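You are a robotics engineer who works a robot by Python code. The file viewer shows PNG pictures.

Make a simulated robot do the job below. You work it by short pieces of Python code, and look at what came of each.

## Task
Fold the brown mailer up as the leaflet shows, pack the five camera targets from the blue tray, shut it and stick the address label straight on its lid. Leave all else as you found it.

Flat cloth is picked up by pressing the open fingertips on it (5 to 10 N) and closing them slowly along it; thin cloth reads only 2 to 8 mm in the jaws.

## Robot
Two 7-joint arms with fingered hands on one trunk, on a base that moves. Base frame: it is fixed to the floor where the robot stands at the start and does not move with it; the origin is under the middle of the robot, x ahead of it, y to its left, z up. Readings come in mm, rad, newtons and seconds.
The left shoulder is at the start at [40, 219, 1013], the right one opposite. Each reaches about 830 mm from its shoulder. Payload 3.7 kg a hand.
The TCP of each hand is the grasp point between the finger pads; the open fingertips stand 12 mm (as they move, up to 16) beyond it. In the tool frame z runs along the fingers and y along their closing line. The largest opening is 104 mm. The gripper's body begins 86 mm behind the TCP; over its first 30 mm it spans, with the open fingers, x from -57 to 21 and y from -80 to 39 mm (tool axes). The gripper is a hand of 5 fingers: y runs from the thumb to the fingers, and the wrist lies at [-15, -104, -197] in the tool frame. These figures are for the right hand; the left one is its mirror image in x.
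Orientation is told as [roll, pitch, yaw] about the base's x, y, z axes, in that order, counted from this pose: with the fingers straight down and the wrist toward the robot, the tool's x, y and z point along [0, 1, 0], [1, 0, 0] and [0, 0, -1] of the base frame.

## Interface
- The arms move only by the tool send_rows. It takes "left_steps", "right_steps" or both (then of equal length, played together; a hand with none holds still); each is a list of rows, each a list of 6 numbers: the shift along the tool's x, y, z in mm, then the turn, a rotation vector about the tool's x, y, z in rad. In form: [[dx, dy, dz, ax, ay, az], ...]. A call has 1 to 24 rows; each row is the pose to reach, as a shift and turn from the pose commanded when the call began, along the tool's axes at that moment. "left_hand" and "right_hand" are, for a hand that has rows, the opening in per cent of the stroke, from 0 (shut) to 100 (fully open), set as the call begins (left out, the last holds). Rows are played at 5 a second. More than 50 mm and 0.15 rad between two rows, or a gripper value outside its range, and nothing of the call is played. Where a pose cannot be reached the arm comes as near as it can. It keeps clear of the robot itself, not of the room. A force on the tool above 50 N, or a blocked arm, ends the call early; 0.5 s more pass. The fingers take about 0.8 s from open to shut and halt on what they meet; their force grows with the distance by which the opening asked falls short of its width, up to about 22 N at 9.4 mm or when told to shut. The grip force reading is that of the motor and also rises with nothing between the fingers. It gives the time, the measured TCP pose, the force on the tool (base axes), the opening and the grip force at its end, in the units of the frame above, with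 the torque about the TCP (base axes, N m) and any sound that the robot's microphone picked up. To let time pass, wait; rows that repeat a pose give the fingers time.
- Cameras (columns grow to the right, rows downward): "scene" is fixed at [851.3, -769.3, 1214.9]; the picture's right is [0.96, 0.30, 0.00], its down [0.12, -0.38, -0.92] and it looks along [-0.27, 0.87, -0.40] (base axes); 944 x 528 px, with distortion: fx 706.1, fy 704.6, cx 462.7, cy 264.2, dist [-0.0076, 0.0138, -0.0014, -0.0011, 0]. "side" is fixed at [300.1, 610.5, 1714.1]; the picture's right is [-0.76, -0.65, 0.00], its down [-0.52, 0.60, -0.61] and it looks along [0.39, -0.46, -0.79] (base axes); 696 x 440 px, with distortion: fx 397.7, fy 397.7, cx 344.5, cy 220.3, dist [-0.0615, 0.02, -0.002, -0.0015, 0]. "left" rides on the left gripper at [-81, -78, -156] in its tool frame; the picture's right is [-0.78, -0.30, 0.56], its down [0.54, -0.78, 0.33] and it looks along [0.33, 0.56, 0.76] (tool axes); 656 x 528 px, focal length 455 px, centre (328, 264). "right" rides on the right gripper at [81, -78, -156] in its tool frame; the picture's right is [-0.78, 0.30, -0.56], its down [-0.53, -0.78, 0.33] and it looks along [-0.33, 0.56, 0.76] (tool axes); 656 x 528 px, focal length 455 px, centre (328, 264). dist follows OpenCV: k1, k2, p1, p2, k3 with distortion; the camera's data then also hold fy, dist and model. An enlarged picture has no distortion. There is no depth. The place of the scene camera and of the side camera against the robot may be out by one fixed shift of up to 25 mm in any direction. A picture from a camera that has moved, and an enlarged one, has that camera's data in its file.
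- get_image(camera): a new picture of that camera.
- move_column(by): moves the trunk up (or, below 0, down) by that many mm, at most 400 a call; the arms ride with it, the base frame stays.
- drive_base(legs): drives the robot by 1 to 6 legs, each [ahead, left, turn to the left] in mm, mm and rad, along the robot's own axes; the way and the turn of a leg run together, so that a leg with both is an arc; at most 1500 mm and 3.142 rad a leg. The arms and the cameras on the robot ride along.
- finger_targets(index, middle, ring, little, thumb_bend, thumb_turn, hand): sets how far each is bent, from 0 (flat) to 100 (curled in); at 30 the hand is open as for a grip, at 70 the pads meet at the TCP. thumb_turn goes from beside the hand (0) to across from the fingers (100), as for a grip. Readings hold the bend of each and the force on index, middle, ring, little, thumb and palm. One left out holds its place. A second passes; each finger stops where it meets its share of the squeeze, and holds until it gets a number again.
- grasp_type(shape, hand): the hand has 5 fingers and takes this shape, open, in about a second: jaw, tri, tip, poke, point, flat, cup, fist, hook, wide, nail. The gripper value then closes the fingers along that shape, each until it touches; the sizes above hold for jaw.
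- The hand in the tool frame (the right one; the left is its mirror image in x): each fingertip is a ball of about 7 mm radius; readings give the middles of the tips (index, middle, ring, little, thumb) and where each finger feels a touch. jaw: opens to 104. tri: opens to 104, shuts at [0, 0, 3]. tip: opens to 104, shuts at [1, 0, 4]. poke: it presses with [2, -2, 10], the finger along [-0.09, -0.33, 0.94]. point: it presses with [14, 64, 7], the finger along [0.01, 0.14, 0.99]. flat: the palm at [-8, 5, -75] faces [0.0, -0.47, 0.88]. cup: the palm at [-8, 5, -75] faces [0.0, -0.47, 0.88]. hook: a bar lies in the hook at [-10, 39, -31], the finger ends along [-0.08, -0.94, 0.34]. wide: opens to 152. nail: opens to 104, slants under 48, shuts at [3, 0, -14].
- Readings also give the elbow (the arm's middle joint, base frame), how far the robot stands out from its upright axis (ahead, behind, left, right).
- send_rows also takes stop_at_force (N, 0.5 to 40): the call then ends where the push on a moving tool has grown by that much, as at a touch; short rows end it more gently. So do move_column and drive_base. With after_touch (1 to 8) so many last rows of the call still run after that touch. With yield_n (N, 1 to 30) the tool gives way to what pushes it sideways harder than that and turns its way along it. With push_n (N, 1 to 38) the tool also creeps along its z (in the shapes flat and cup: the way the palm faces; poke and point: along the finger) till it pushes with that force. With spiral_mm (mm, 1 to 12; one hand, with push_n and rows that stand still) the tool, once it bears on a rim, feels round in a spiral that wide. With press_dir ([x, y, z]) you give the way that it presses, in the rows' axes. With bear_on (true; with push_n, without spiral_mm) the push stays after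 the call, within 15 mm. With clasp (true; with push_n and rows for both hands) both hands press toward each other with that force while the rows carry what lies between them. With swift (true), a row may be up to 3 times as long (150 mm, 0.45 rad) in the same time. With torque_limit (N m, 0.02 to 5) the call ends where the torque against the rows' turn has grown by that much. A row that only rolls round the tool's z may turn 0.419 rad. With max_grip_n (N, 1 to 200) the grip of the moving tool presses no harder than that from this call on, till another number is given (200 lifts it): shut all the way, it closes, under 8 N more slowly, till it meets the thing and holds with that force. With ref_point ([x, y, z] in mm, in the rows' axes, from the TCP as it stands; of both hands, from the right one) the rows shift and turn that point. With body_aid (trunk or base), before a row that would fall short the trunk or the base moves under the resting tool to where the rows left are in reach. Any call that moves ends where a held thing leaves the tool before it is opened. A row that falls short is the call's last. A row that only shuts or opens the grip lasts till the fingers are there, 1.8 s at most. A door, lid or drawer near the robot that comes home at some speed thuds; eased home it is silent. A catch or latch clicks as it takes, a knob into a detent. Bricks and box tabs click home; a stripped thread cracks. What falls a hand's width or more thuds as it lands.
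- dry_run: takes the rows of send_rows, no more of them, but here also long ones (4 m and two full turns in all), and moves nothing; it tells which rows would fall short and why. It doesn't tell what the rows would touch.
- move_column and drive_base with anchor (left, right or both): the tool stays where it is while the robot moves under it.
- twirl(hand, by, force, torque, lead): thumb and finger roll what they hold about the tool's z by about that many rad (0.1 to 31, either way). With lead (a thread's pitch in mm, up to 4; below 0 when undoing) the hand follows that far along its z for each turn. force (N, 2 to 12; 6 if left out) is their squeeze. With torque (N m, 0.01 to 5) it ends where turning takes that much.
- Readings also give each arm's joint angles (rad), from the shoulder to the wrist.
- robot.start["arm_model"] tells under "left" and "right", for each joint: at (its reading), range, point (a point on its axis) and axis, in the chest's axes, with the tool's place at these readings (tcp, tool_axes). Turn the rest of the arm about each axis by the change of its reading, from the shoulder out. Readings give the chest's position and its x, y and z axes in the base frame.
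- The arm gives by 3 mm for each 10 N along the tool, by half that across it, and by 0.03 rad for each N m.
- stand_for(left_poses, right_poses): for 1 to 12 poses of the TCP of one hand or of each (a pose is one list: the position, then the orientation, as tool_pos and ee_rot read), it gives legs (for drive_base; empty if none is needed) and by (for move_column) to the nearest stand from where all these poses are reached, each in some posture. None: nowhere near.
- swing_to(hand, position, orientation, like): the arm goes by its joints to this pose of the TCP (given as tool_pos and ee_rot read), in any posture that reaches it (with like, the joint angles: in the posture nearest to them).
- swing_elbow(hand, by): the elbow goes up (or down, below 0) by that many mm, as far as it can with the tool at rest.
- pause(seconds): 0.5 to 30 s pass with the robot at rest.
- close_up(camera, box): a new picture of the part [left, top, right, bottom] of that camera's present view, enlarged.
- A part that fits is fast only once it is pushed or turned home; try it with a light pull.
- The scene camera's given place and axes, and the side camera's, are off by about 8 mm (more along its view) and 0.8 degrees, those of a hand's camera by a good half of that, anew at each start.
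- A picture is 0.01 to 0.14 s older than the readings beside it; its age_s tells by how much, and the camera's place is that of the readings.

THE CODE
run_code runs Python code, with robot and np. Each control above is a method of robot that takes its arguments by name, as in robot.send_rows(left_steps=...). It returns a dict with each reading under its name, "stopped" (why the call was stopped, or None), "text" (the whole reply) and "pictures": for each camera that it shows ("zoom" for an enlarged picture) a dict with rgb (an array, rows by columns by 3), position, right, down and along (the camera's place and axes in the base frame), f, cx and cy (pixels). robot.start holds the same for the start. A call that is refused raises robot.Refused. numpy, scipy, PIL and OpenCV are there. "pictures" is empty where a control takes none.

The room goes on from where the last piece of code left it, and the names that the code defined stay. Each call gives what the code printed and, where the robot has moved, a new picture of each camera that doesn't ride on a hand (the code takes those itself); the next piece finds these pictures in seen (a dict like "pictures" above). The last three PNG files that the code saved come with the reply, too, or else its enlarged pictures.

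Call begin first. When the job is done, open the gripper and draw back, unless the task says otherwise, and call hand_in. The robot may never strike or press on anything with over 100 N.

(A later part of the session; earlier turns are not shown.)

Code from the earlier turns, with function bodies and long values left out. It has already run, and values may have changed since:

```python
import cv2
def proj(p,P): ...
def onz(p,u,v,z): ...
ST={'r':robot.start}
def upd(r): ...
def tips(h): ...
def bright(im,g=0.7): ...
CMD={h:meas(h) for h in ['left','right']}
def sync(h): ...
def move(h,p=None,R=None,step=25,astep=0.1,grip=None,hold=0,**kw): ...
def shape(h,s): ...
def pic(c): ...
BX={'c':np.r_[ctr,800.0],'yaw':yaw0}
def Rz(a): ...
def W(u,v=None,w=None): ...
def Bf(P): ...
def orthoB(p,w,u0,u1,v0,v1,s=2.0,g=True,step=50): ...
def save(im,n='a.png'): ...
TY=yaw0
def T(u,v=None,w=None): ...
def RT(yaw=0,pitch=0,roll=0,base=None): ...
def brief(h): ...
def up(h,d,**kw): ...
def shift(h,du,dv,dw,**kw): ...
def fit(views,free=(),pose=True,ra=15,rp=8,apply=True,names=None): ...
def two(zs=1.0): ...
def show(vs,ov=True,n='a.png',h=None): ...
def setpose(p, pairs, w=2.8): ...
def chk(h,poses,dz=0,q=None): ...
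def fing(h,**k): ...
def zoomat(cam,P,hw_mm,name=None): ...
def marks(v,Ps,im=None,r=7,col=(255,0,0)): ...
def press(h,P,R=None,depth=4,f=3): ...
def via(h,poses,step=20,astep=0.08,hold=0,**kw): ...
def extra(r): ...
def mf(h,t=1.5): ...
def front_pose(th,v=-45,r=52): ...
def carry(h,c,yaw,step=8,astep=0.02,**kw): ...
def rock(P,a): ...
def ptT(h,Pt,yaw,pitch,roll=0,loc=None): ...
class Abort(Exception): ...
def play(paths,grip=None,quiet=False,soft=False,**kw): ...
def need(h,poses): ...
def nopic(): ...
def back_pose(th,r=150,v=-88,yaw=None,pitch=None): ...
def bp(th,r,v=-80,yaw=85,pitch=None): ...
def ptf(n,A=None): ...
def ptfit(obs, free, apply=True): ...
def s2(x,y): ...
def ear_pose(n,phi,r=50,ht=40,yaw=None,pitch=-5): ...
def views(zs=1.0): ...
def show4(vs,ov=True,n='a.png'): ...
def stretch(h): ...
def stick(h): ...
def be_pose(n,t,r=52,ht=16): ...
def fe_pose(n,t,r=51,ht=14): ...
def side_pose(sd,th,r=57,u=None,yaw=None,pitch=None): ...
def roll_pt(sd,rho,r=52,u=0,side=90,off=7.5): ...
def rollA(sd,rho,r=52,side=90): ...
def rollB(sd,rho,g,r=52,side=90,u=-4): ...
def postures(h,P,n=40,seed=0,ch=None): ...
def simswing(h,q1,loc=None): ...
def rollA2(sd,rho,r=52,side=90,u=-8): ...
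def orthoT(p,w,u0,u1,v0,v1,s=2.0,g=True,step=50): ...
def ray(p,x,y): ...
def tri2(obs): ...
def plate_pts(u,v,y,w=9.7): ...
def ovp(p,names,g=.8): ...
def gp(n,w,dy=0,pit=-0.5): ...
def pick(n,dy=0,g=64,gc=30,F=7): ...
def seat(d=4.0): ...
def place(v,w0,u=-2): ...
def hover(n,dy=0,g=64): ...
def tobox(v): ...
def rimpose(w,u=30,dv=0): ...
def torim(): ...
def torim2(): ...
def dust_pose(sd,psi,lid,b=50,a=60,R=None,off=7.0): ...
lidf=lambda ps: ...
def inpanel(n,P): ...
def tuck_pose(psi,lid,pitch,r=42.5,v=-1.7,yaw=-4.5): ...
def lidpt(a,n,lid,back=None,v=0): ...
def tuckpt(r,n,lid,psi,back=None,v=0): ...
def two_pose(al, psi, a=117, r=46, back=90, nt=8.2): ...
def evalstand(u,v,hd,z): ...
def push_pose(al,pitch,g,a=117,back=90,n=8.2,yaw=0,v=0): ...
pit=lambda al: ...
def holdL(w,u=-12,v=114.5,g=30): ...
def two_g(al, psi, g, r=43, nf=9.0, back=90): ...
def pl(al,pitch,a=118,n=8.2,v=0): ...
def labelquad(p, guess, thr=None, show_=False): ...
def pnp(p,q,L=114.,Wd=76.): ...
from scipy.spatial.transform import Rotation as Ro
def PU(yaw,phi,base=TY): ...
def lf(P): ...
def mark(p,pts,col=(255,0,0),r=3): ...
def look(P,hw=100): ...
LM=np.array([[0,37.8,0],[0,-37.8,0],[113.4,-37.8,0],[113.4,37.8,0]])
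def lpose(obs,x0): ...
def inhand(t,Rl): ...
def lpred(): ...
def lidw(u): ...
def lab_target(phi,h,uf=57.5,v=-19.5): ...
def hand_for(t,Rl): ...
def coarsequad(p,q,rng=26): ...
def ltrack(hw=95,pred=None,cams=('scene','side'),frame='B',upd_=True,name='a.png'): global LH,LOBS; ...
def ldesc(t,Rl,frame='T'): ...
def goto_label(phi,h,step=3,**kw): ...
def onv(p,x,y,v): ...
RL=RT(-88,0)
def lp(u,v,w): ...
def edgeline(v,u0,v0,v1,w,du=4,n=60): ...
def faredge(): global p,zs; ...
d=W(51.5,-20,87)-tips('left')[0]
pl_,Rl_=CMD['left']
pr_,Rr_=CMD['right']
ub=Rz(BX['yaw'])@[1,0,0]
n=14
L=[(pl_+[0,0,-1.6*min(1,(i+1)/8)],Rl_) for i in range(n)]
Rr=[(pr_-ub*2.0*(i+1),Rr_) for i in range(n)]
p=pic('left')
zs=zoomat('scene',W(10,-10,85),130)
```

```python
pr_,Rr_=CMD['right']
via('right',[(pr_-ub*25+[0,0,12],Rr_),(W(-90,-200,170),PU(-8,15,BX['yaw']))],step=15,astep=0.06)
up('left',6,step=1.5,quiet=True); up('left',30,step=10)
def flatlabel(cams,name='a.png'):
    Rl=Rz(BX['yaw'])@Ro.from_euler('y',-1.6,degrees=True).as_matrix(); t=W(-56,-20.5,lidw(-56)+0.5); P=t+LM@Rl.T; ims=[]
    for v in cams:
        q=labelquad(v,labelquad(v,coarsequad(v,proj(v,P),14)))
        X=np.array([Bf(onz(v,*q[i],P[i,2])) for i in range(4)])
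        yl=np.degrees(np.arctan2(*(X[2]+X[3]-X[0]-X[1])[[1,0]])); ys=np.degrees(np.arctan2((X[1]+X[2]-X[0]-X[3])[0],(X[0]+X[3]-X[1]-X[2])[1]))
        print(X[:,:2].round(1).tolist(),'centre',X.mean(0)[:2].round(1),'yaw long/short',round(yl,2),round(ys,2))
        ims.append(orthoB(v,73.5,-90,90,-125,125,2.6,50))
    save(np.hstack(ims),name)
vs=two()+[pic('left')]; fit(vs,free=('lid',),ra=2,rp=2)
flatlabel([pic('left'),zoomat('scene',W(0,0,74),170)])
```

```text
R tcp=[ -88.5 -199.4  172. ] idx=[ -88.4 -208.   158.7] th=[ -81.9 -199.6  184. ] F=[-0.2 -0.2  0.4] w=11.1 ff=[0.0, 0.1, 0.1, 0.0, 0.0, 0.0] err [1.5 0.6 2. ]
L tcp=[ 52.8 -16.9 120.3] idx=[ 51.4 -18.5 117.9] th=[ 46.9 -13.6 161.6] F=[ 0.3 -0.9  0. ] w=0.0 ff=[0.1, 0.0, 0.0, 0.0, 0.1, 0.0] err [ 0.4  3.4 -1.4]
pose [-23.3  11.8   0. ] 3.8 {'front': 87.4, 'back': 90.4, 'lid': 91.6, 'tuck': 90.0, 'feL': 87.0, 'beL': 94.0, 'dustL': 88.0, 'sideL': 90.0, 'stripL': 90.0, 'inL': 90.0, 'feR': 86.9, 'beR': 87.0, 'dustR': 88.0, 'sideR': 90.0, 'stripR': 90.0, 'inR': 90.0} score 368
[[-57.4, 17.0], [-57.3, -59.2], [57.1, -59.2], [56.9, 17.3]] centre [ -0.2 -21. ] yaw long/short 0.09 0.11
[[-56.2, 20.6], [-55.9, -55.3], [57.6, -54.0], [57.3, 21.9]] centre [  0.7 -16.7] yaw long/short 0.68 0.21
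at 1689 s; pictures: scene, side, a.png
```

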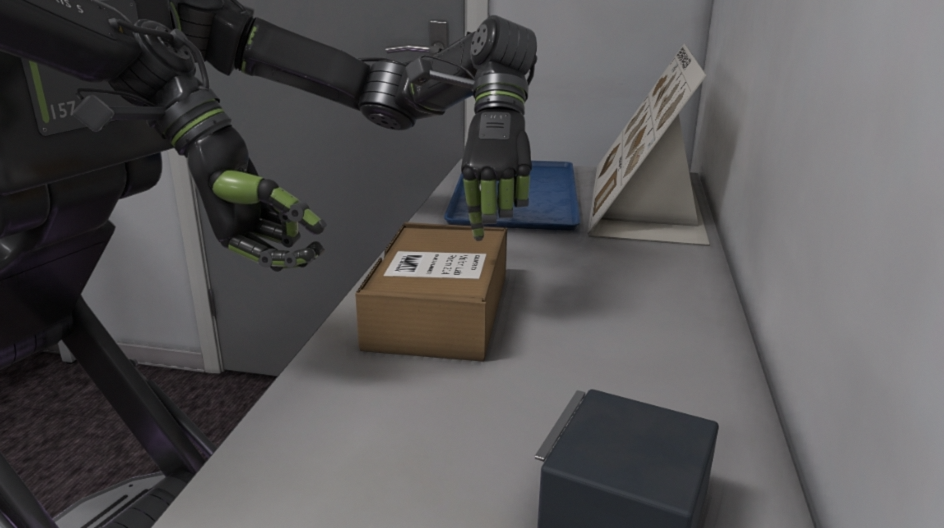

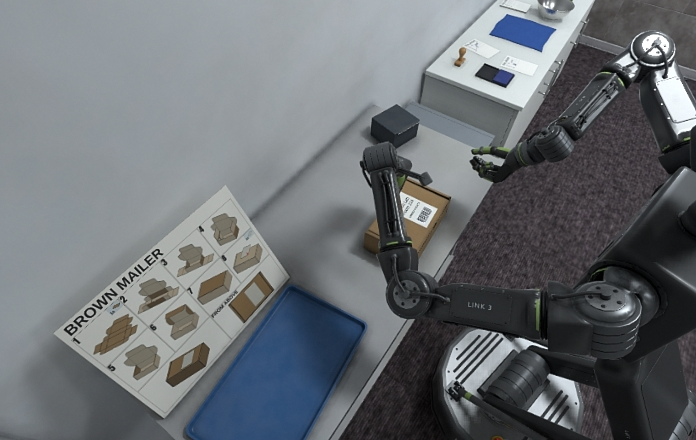

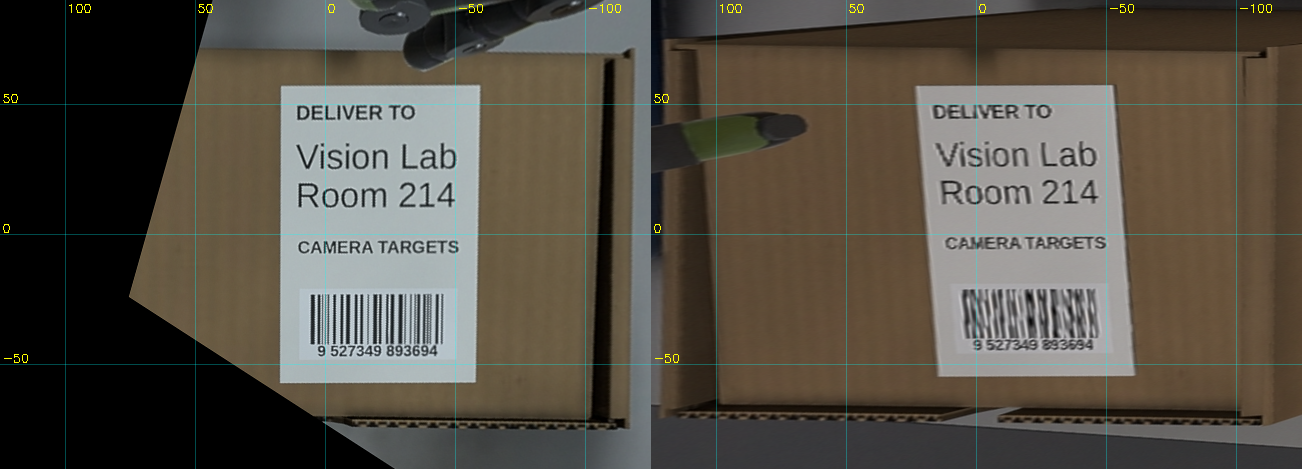

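```python
def pressat(u,v,f=8,hold=10):
    for w,st in ((lidw(u)+22,15),(lidw(u)+12.5,4)):
        off=tips('left')[0]-CMD['left'][0]
        move('left',W(u,v,w)-off,RL,step=st,hold=1,quiet=True)
    P=CMD['left']
    r=play({'left':[P]*hold},push_n=f,press_dir=[0,0,1],quiet=True,soft=True)
    print((u,v),'tip',Bf(tips('left')[0]).round(1),'F',(np.array(r.get('left_mean force',r['left_wrist_force']))@Rz(BX['yaw'])).round(1),r['left_finger forces'][0])
    up('left',6,step=2,quiet=True); up('left',12,step=6,quiet=True)
pressat(0,-20.5,8,14)
p=pic('left'); zs=zoomat('scene',W(0,0,74),150); show([p,zs],ov=False,h=528)
```

```text
(0, -20.5) tip [ -1.2 -19.7  81.5] F [-0.3 -0.3  7.4] 7.7
at 1697 s; pictures: scene, side, a.png
```

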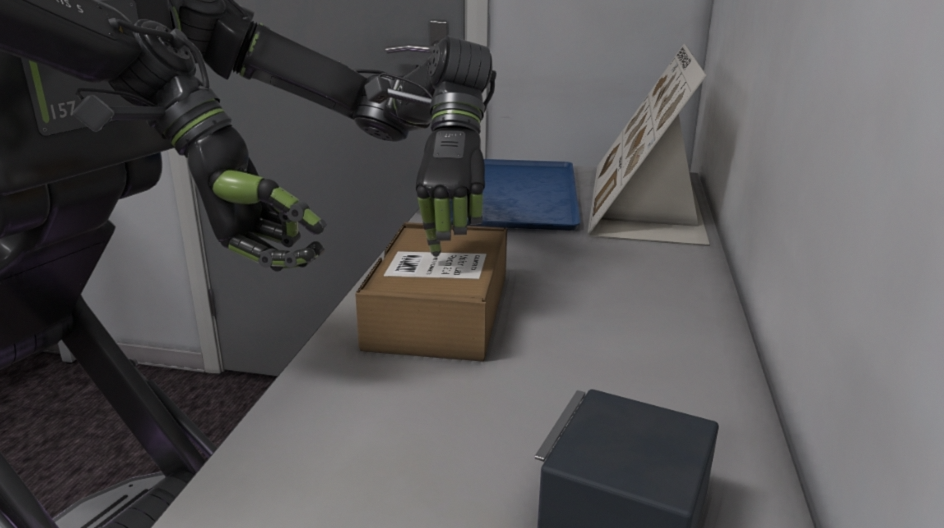

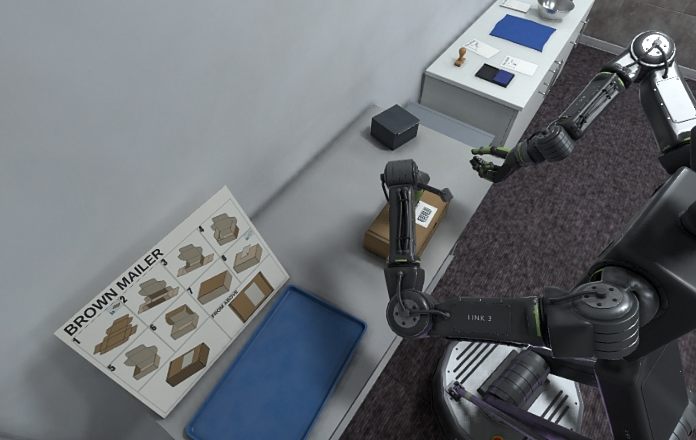

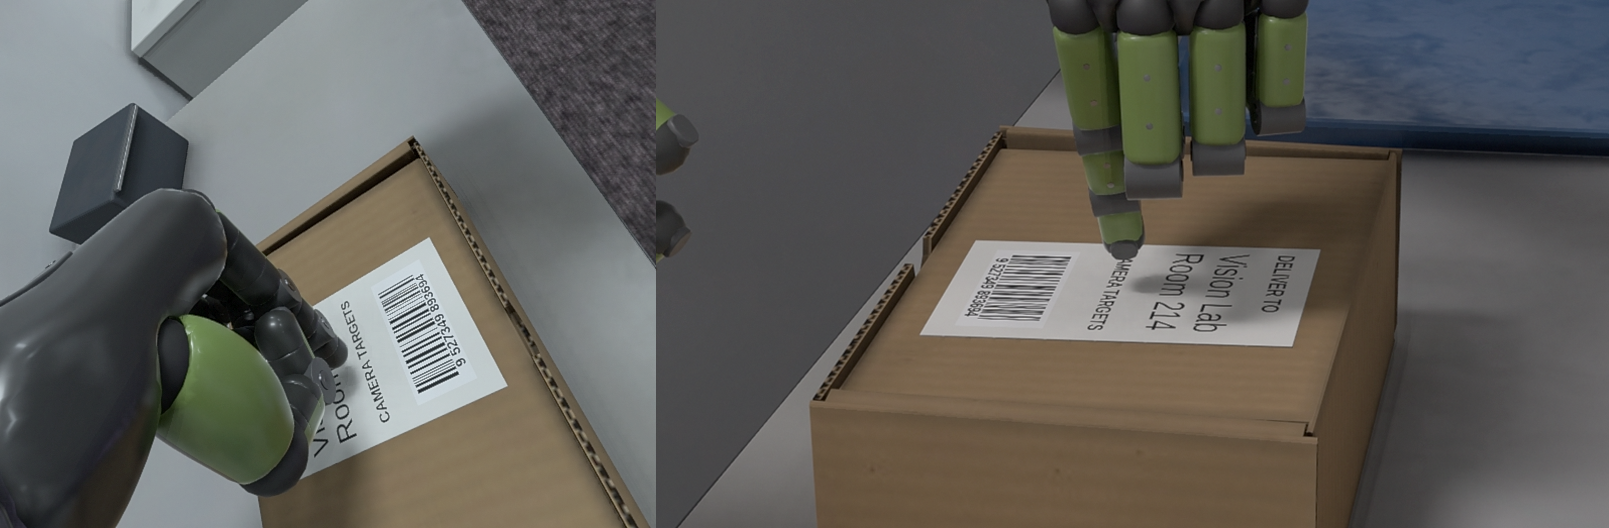

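```python
for u,v in ((44,5),(44,-20.5),(44,-46),(0,-46),(-44,-46),(-44,-20.5),(-44,5),(0,5)):
    pressat(u,v,7,12)
up('left',20,step=10)
p=pic('left'); zs=zoomat('scene',W(0,0,74),150); show([p,zs],ov=False,h=528)
```

```text
(44, 5) tip [43.8  5.4 83.6] F [-0.3  0.3  6.4] 7.3
(44, -20.5) tip [ 45.3 -20.2  82.7] F [ 0.1 -0.5  5.9] 6.9
(44, -46) tip [ 46.2 -48.8  84.5] F [-0.1 -0.5  5.7] 7.5
(0, -46) tip [ -0.1 -47.7  82.4] F [ 0.3 -0.4  5.7] 8.4
(-44, -46) tip [-46.3 -44.3  80.1] F [-0.  -1.1  5.9] 5.8
(-44, -20.5) tip [-45.5 -20.8  80.5] F [-0.  -0.2  6. ] 8.0
(-44, 5) tip [-42.4   4.3  80.5] F [ 0.1 -0.3  6.2] 5.9
(0, 5) tip [ 0.7  7.4 82.3] F [-0.5 -0.5  6. ] 4.9
L tcp=[  3.3   8.2 119.2] idx=[  1.2   7.8 116.5] th=[ -2.3  10.7 160.2] F=[-0.6 -0.4 -0.6] w=0.0 ff=[0.0, 0.0, 0.0, 0.0, 0.0, 0.0] err [ 0.5  1.5 -4.3]
at 1751 s; pictures: scene, side, a.png
```

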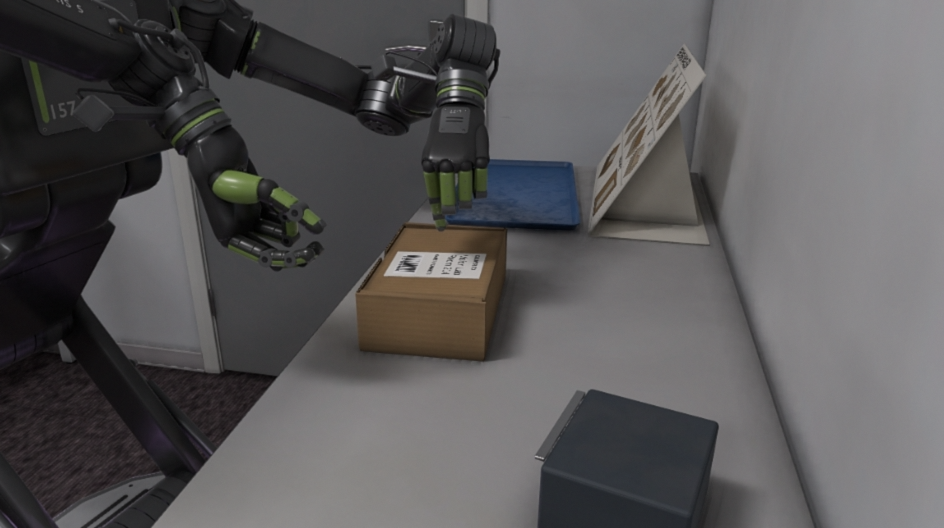

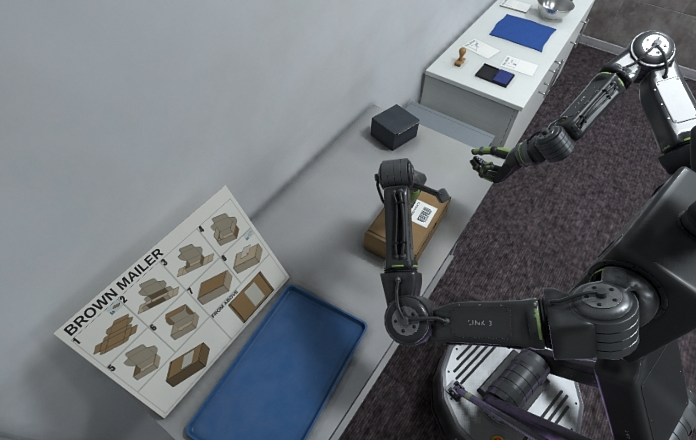

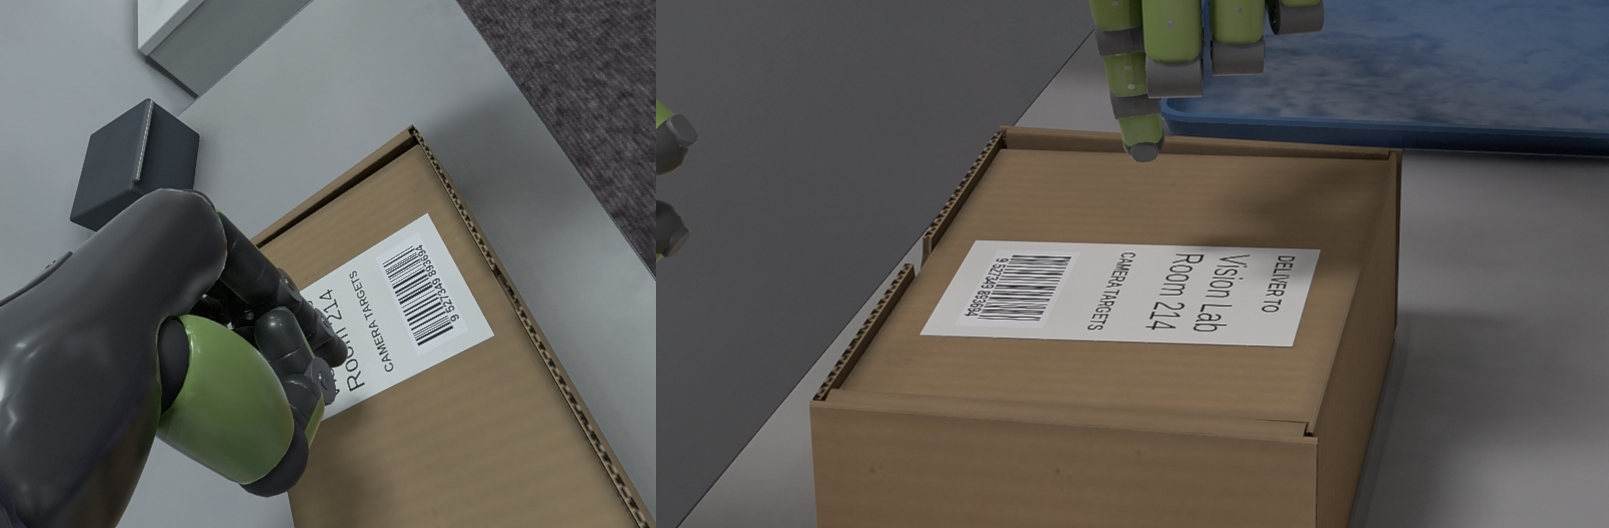

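```python
za=zoomat('scene',W(0,0,74),150)
for w,st in ((lidw(0)+22,15),(lidw(0)+12.0,4)):
    off=tips('left')[0]-CMD['left'][0]; move('left',W(0,-23,w)-off,RL,step=st,hold=1,quiet=True)
P=CMD['left']; play({'left':[P]*12},push_n=2.5,press_dir=[0,0,1],soft=True)
P=CMD['left']; vb=Rz(BX['yaw'])@[0,1,0]
play({'left':[(P[0]+vb*0.75*(i+1),P[1]) for i in range(10)]},push_n=2.5,press_dir=[0,0,1],soft=True)
up('left',6,step=2,quiet=True); up('left',40,step=10,quiet=True)
zb=zoomat('scene',W(0,0,74),150)
ga,gb=[cv2.cvtColor(z_['rgb'],cv2.COLOR_RGB2GRAY).astype(np.float32) for z_ in (za,zb)]
def sh(box):
    x0,y0,x1,y1=box; win=cv2.createHanningWindow((x1-x0,y1-y0),cv2.CV_32F); return np.round(cv2.phaseCorrelate(ga[y0:y1,x0:x1].copy(),gb[y0:y1,x0:x1].copy(),win)[0],2)
print('label',sh((270,235,670,350)),'box FL corner',sh((130,330,260,450)),'box BR corner',sh((600,380,720,480)),'far corner',sh((300,100,420,200)))
save(np.hstack([zb['rgb'],np.dstack([ga,gb,gb]).astype(np.uint8)]),'a.png')
```

```text
L tcp=[  1.8 -22.2  85.8] idx=[  0.6 -23.2  83.1] th=[ -4.  -19.2 126.8] F=[-1.9  1.3  4. ] w=0.0 ff=[4.0, 0.1, 0.0, 0.1, 0.0, 0.0] err [0. 0. 0.]
L tcp=[  2.6 -14.3  85.5] idx=[ -0.6 -12.6  83.8] th=[ -3.2 -11.3 126.5] F=[ 0.   0.  -0.6] w=0.0 ff=[0.0, 0.0, 0.0, 0.0, 0.0, 0.0] err [0. 0. 0.]
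label [ 0. -0.] box FL corner [ 0.44 -0.03] box BR corner [-0.01 -0.06] far corner [ 0.01 -0.05]
at 1760 s; pictures: scene, side, a.png
```

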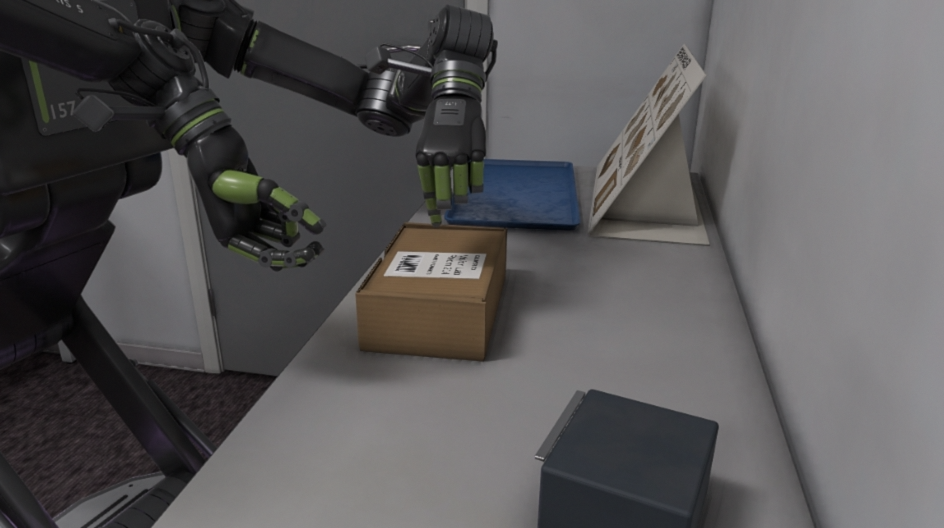

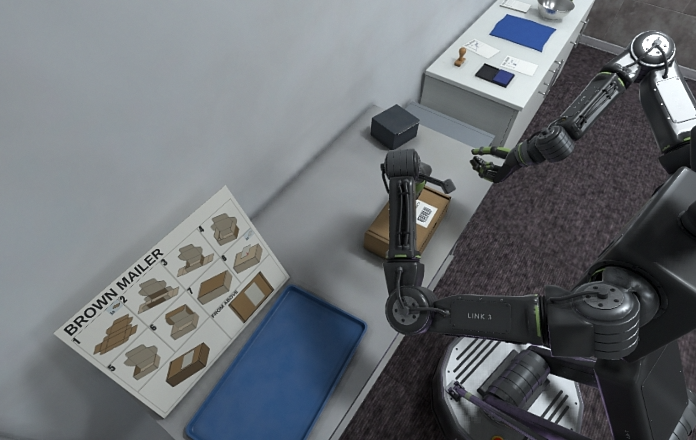

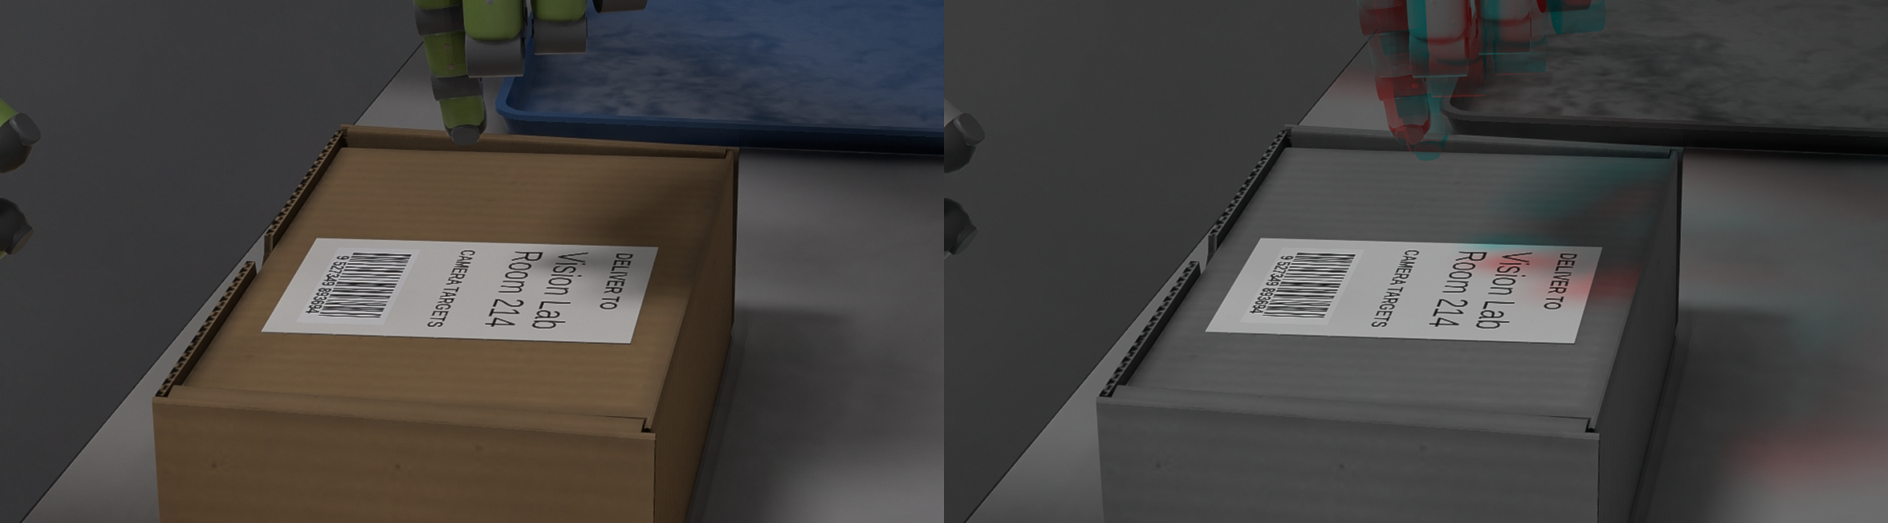

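```python
za=zb
for w,st in ((lidw(0)+22,15),(lidw(0)+12.0,4)):
    off=tips('left')[0]-CMD['left'][0]; move('left',W(0,-17,w)-off,RL,step=st,hold=1,quiet=True)
for i in range(8):
    up('left',-0.8,step=1,hold=1,quiet=True)
    if ST['r']['left_finger forces'][0]>2.5: break
print(brief('left'))
for i in range(5):
    shift('left',0,-1.5,0,step=0.75,hold=3,quiet=True,soft=True); r=ST['r']
    print(Bf(tips('left')[0]).round(1),(np.array(r.get('left_mean force',r['left_wrist_force']))@Rz(BX['yaw'])).round(1),r['left_finger forces'][0])
up('left',6,step=2,quiet=True); up('left',40,step=10,quiet=True)
zb=zoomat('scene',W(0,0,74),150)
ga,gb=[cv2.cvtColor(z_['rgb'],cv2.COLOR_RGB2GRAY).astype(np.float32) for z_ in (za,zb)]
print('label',sh((270,235,670,350)),'box FL corner',sh((130,330,260,450)),'box BR corner',sh((600,380,720,480)),'far corner',sh((300,100,420,200)))
save(np.hstack([zb['rgb'],np.dstack([ga,gb,gb]).astype(np.uint8)]),'b.png')
```

```text
L tcp=[  2.6 -16.3  85.9] idx=[  0.2 -15.4  82.6] th=[ -3.9 -13.8 126.4] F=[-0.   0.6  4.2] w=0.0 ff=[4.7, 0.0, 0.0, 0.0, 0.0, 0.0]
[  1.  -21.1  81.6] [-0.1  0.5  5.2] 4.8
[ -0.2 -14.8  81.6] [ 0.1 -0.5  1.4] 1.9
[  1.6 -21.2  80.8] [-0.2  1.6  4.9] 5.3
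[  1.8 -23.5  80.2] [-0.3  2.   5.2] 3.8
[  2.  -24.9  83.1] [-0.5  2.2  6. ] 7.3
label [-0.03  0.01] box FL corner [ 0.52 -0.01] box BR corner [0.13 0.06] far corner [-0.05  0.04]
at 1776 s; pictures: scene, side, b.png
```

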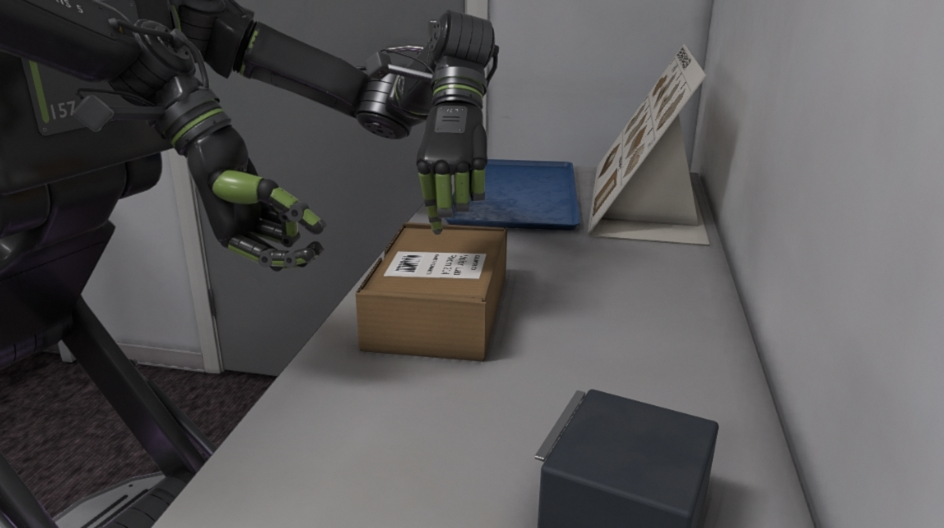

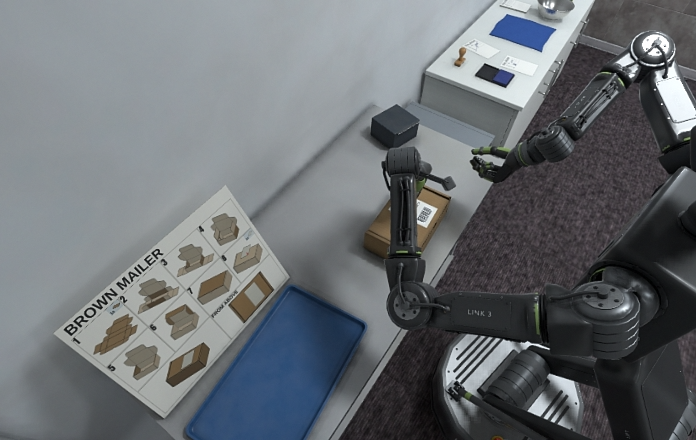

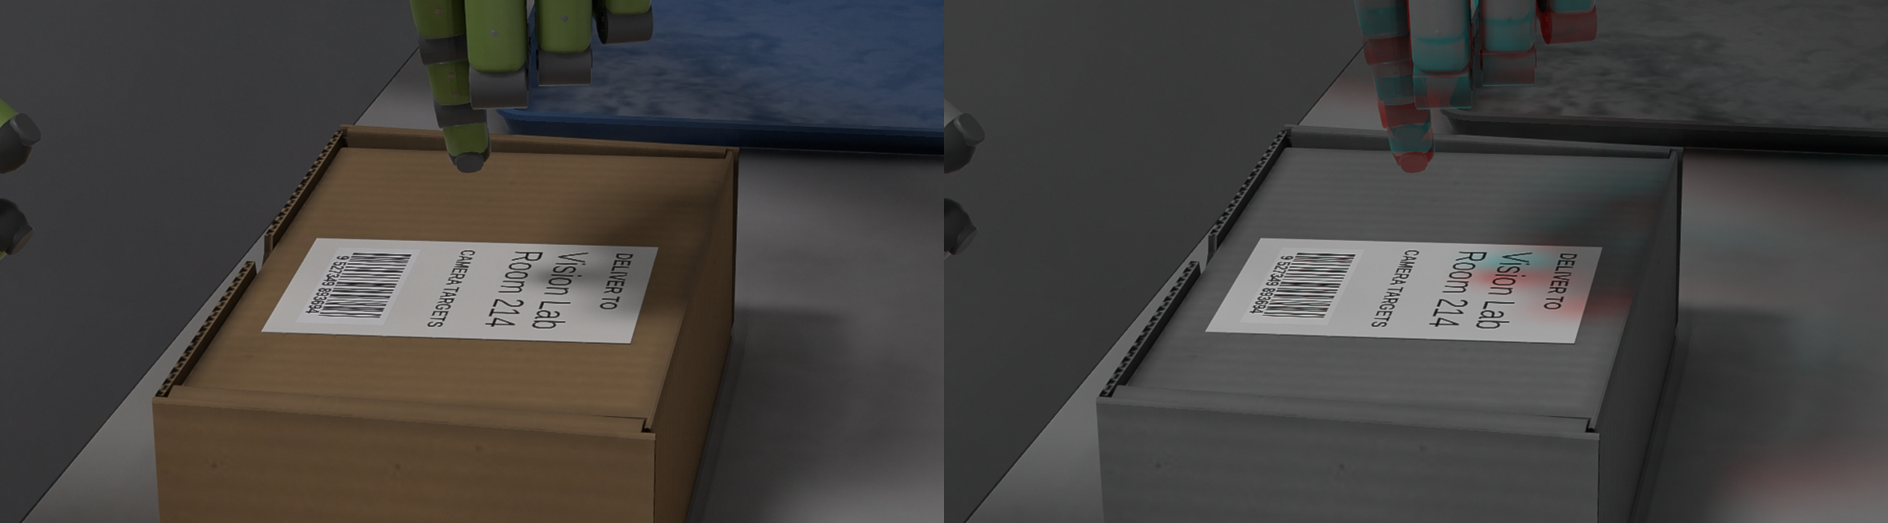

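```python
sync('left'); sync('right')
via('left',[(W(0,20,175),RL)],step=20,quiet=True)
shape('left','jaw'); sync('left'); pl0=pic('left')
seq=[(T(-60,170,210),RT(-60,-5,base=TY)),(T(-170,260,220),RT(-40,-10,base=TY))]
need('left',seq); via('left',seq,step=25,grip={'left':100},max_grip_n=200)
seq=[(T(-130,-290,210),PU(-10,15))]
need('right',seq); via('right',seq,step=25,max_grip_n=200)
shape('right','jaw'); sync('right'); move('right',grip=100,hold=2)
upd(robot.pause(seconds=20))
vs=two(); fit(vs,free=('lid','front','back'),ra=3,rp=3)
zs=zoomat('scene',W(0,0,50),190); zd=zoomat('side',W(0,0,50),230)
show([zs,zd],ov=False,h=528,n='a.png')
flatlabel([zd,zs],'b.png')
s0=robot.start['pictures']; ims=[]
for c in ('scene','side'):
    a=cv2.cvtColor(s0[c]['rgb'],cv2.COLOR_RGB2GRAY); b=cv2.cvtColor(robot.get_image(camera=c)['pictures'][c]['rgb'],cv2.COLOR_RGB2GRAY)
    im=np.dstack([a,b,b]); ims.append(cv2.resize(im,(int(im.shape[1]*528/im.shape[0]),528)))
save(bright(np.hstack(ims),.8),'c.png')
```

```text
L tcp=[-131.6  257.6  221.8] idx=[-93.8 214.  228.6] th=[-173.6  296.9  210.2] F=[-0.1 -0.7 -1.1] w=101.5 ff=[0.0, 0.1, 0.0, 0.0, 0.0, 0.0] err [-1.5  0.3  1.8]
R tcp=[-125.1 -294.2  207.4] idx=[-126.  -302.7  194.1] th=[-118.6 -295.1  219.4] F=[-0.6  0.2 -0.4] w=11.1 ff=[0.0, 0.0, 0.0, 0.0, 0.0, 0.0] err [ 1.1 -0.  -2.6]
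R tcp=[-125.1 -294.2  207.4] idx=[-137.9 -297.3  150.7] th=[-108.2 -297.9  265. ] F=[-0.3 -0.1 -0.3] w=103.5 ff=[0.0, 0.1, 0.0, 0.0, 0.0, 0.0] err [0.  0.1 0.1]
pose [-22.6  12.8   0. ] 3.2 {'front': 83.0, 'back': 90.2, 'lid': 90.5, 'tuck': 90.0, 'feL': 87.0, 'beL': 94.0, 'dustL': 88.0, 'sideL': 90.0, 'stripL': 90.0, 'inL': 90.0, 'feR': 86.9, 'beR': 87.0, 'dustR': 88.0, 'sideR': 90.0, 'stripR': 90.0, 'inR': 90.0} score 344
[[-57.2, 18.1], [-56.1, -57.5], [57.2, -56.3], [56.1, 19.3]] centre [ -0.  -19.1] yaw long/short 0.61 0.82
[[-55.3, 12.1], [-54.3, -63.2], [58.2, -60.1], [57.1, 15.0]] centre [  1.4 -24. ] yaw long/short 1.53 0.8
at 1805 s; pictures: scene, side, a.png, b.png, c.png
```

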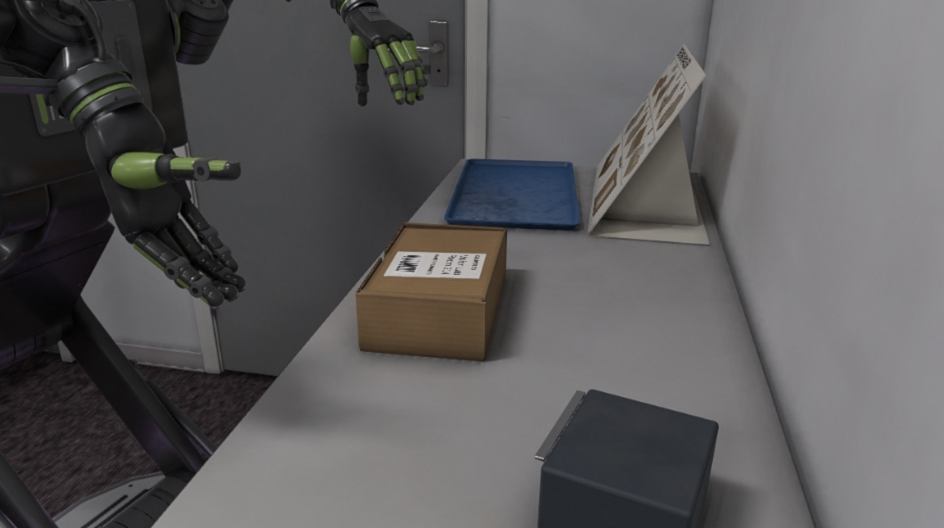

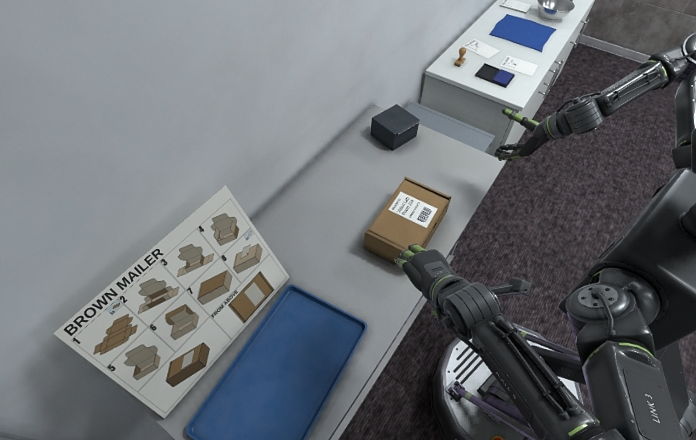

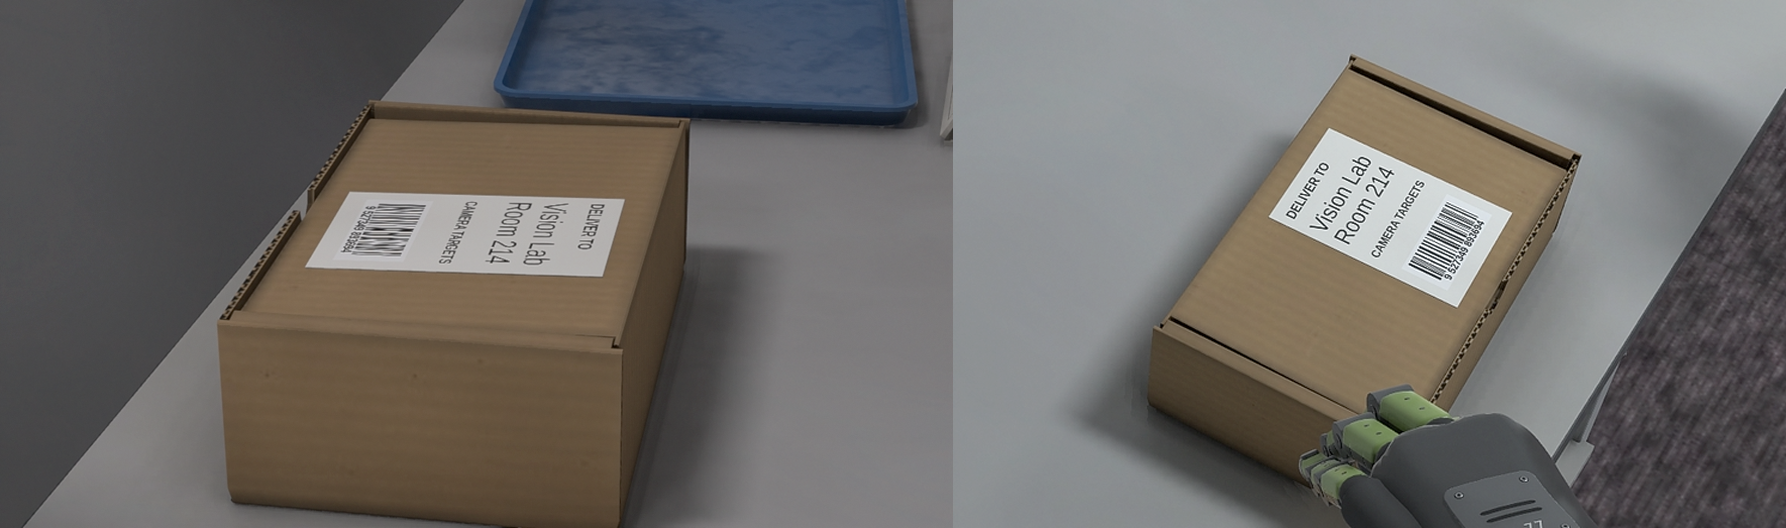

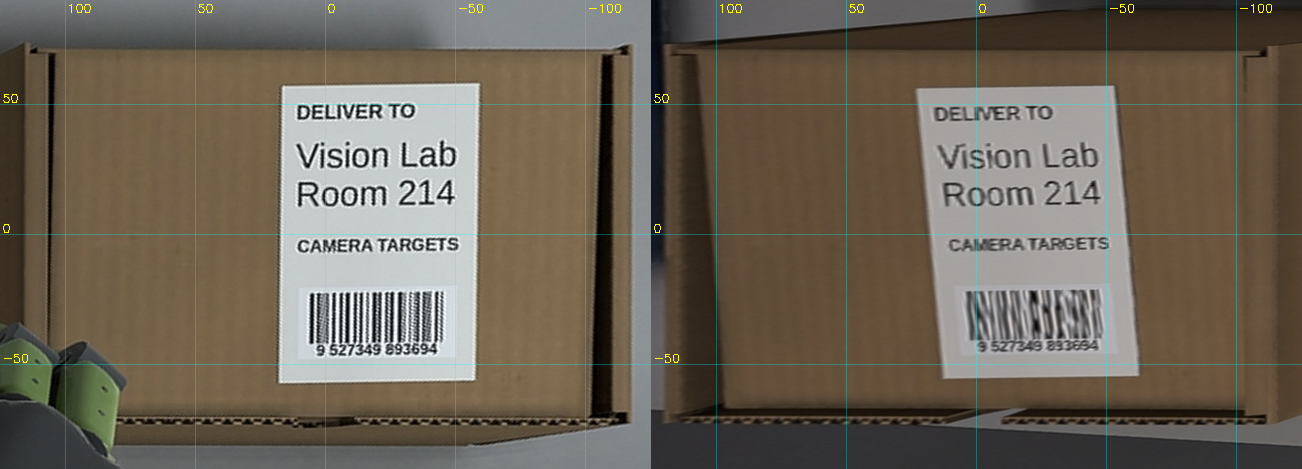

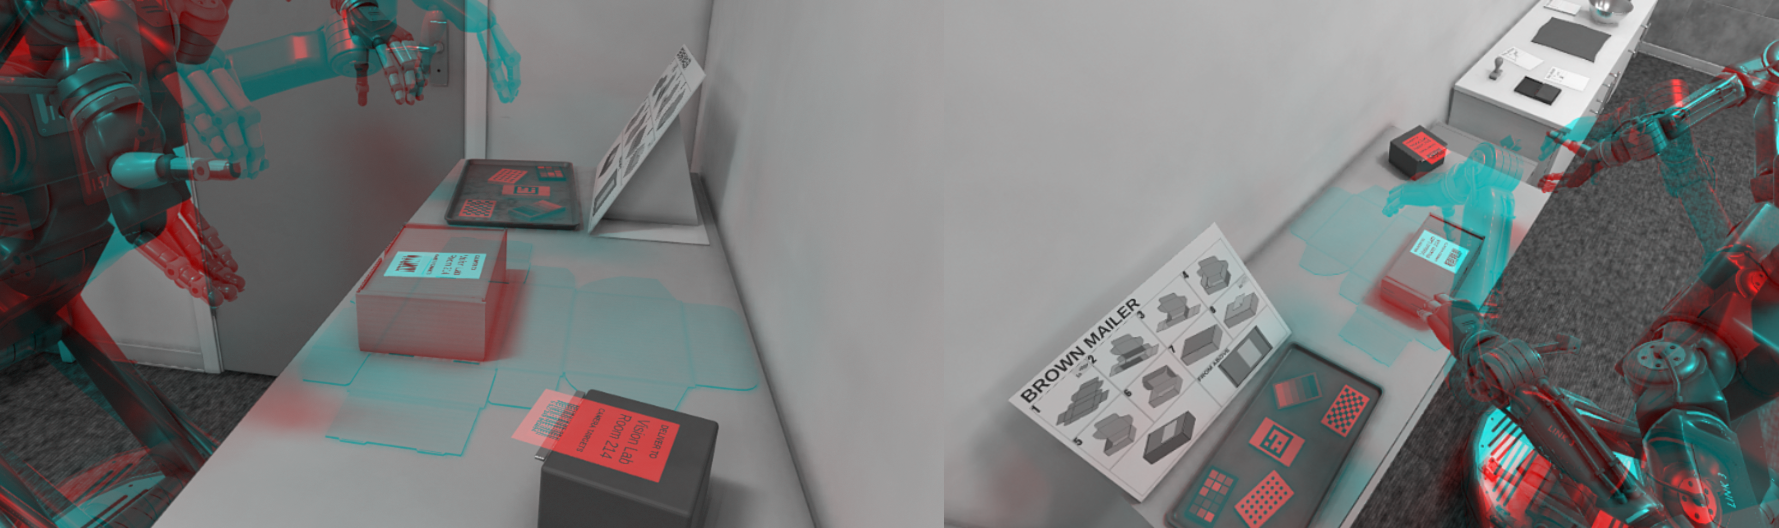

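Request:
hand_in()

```text
Handed in.
```

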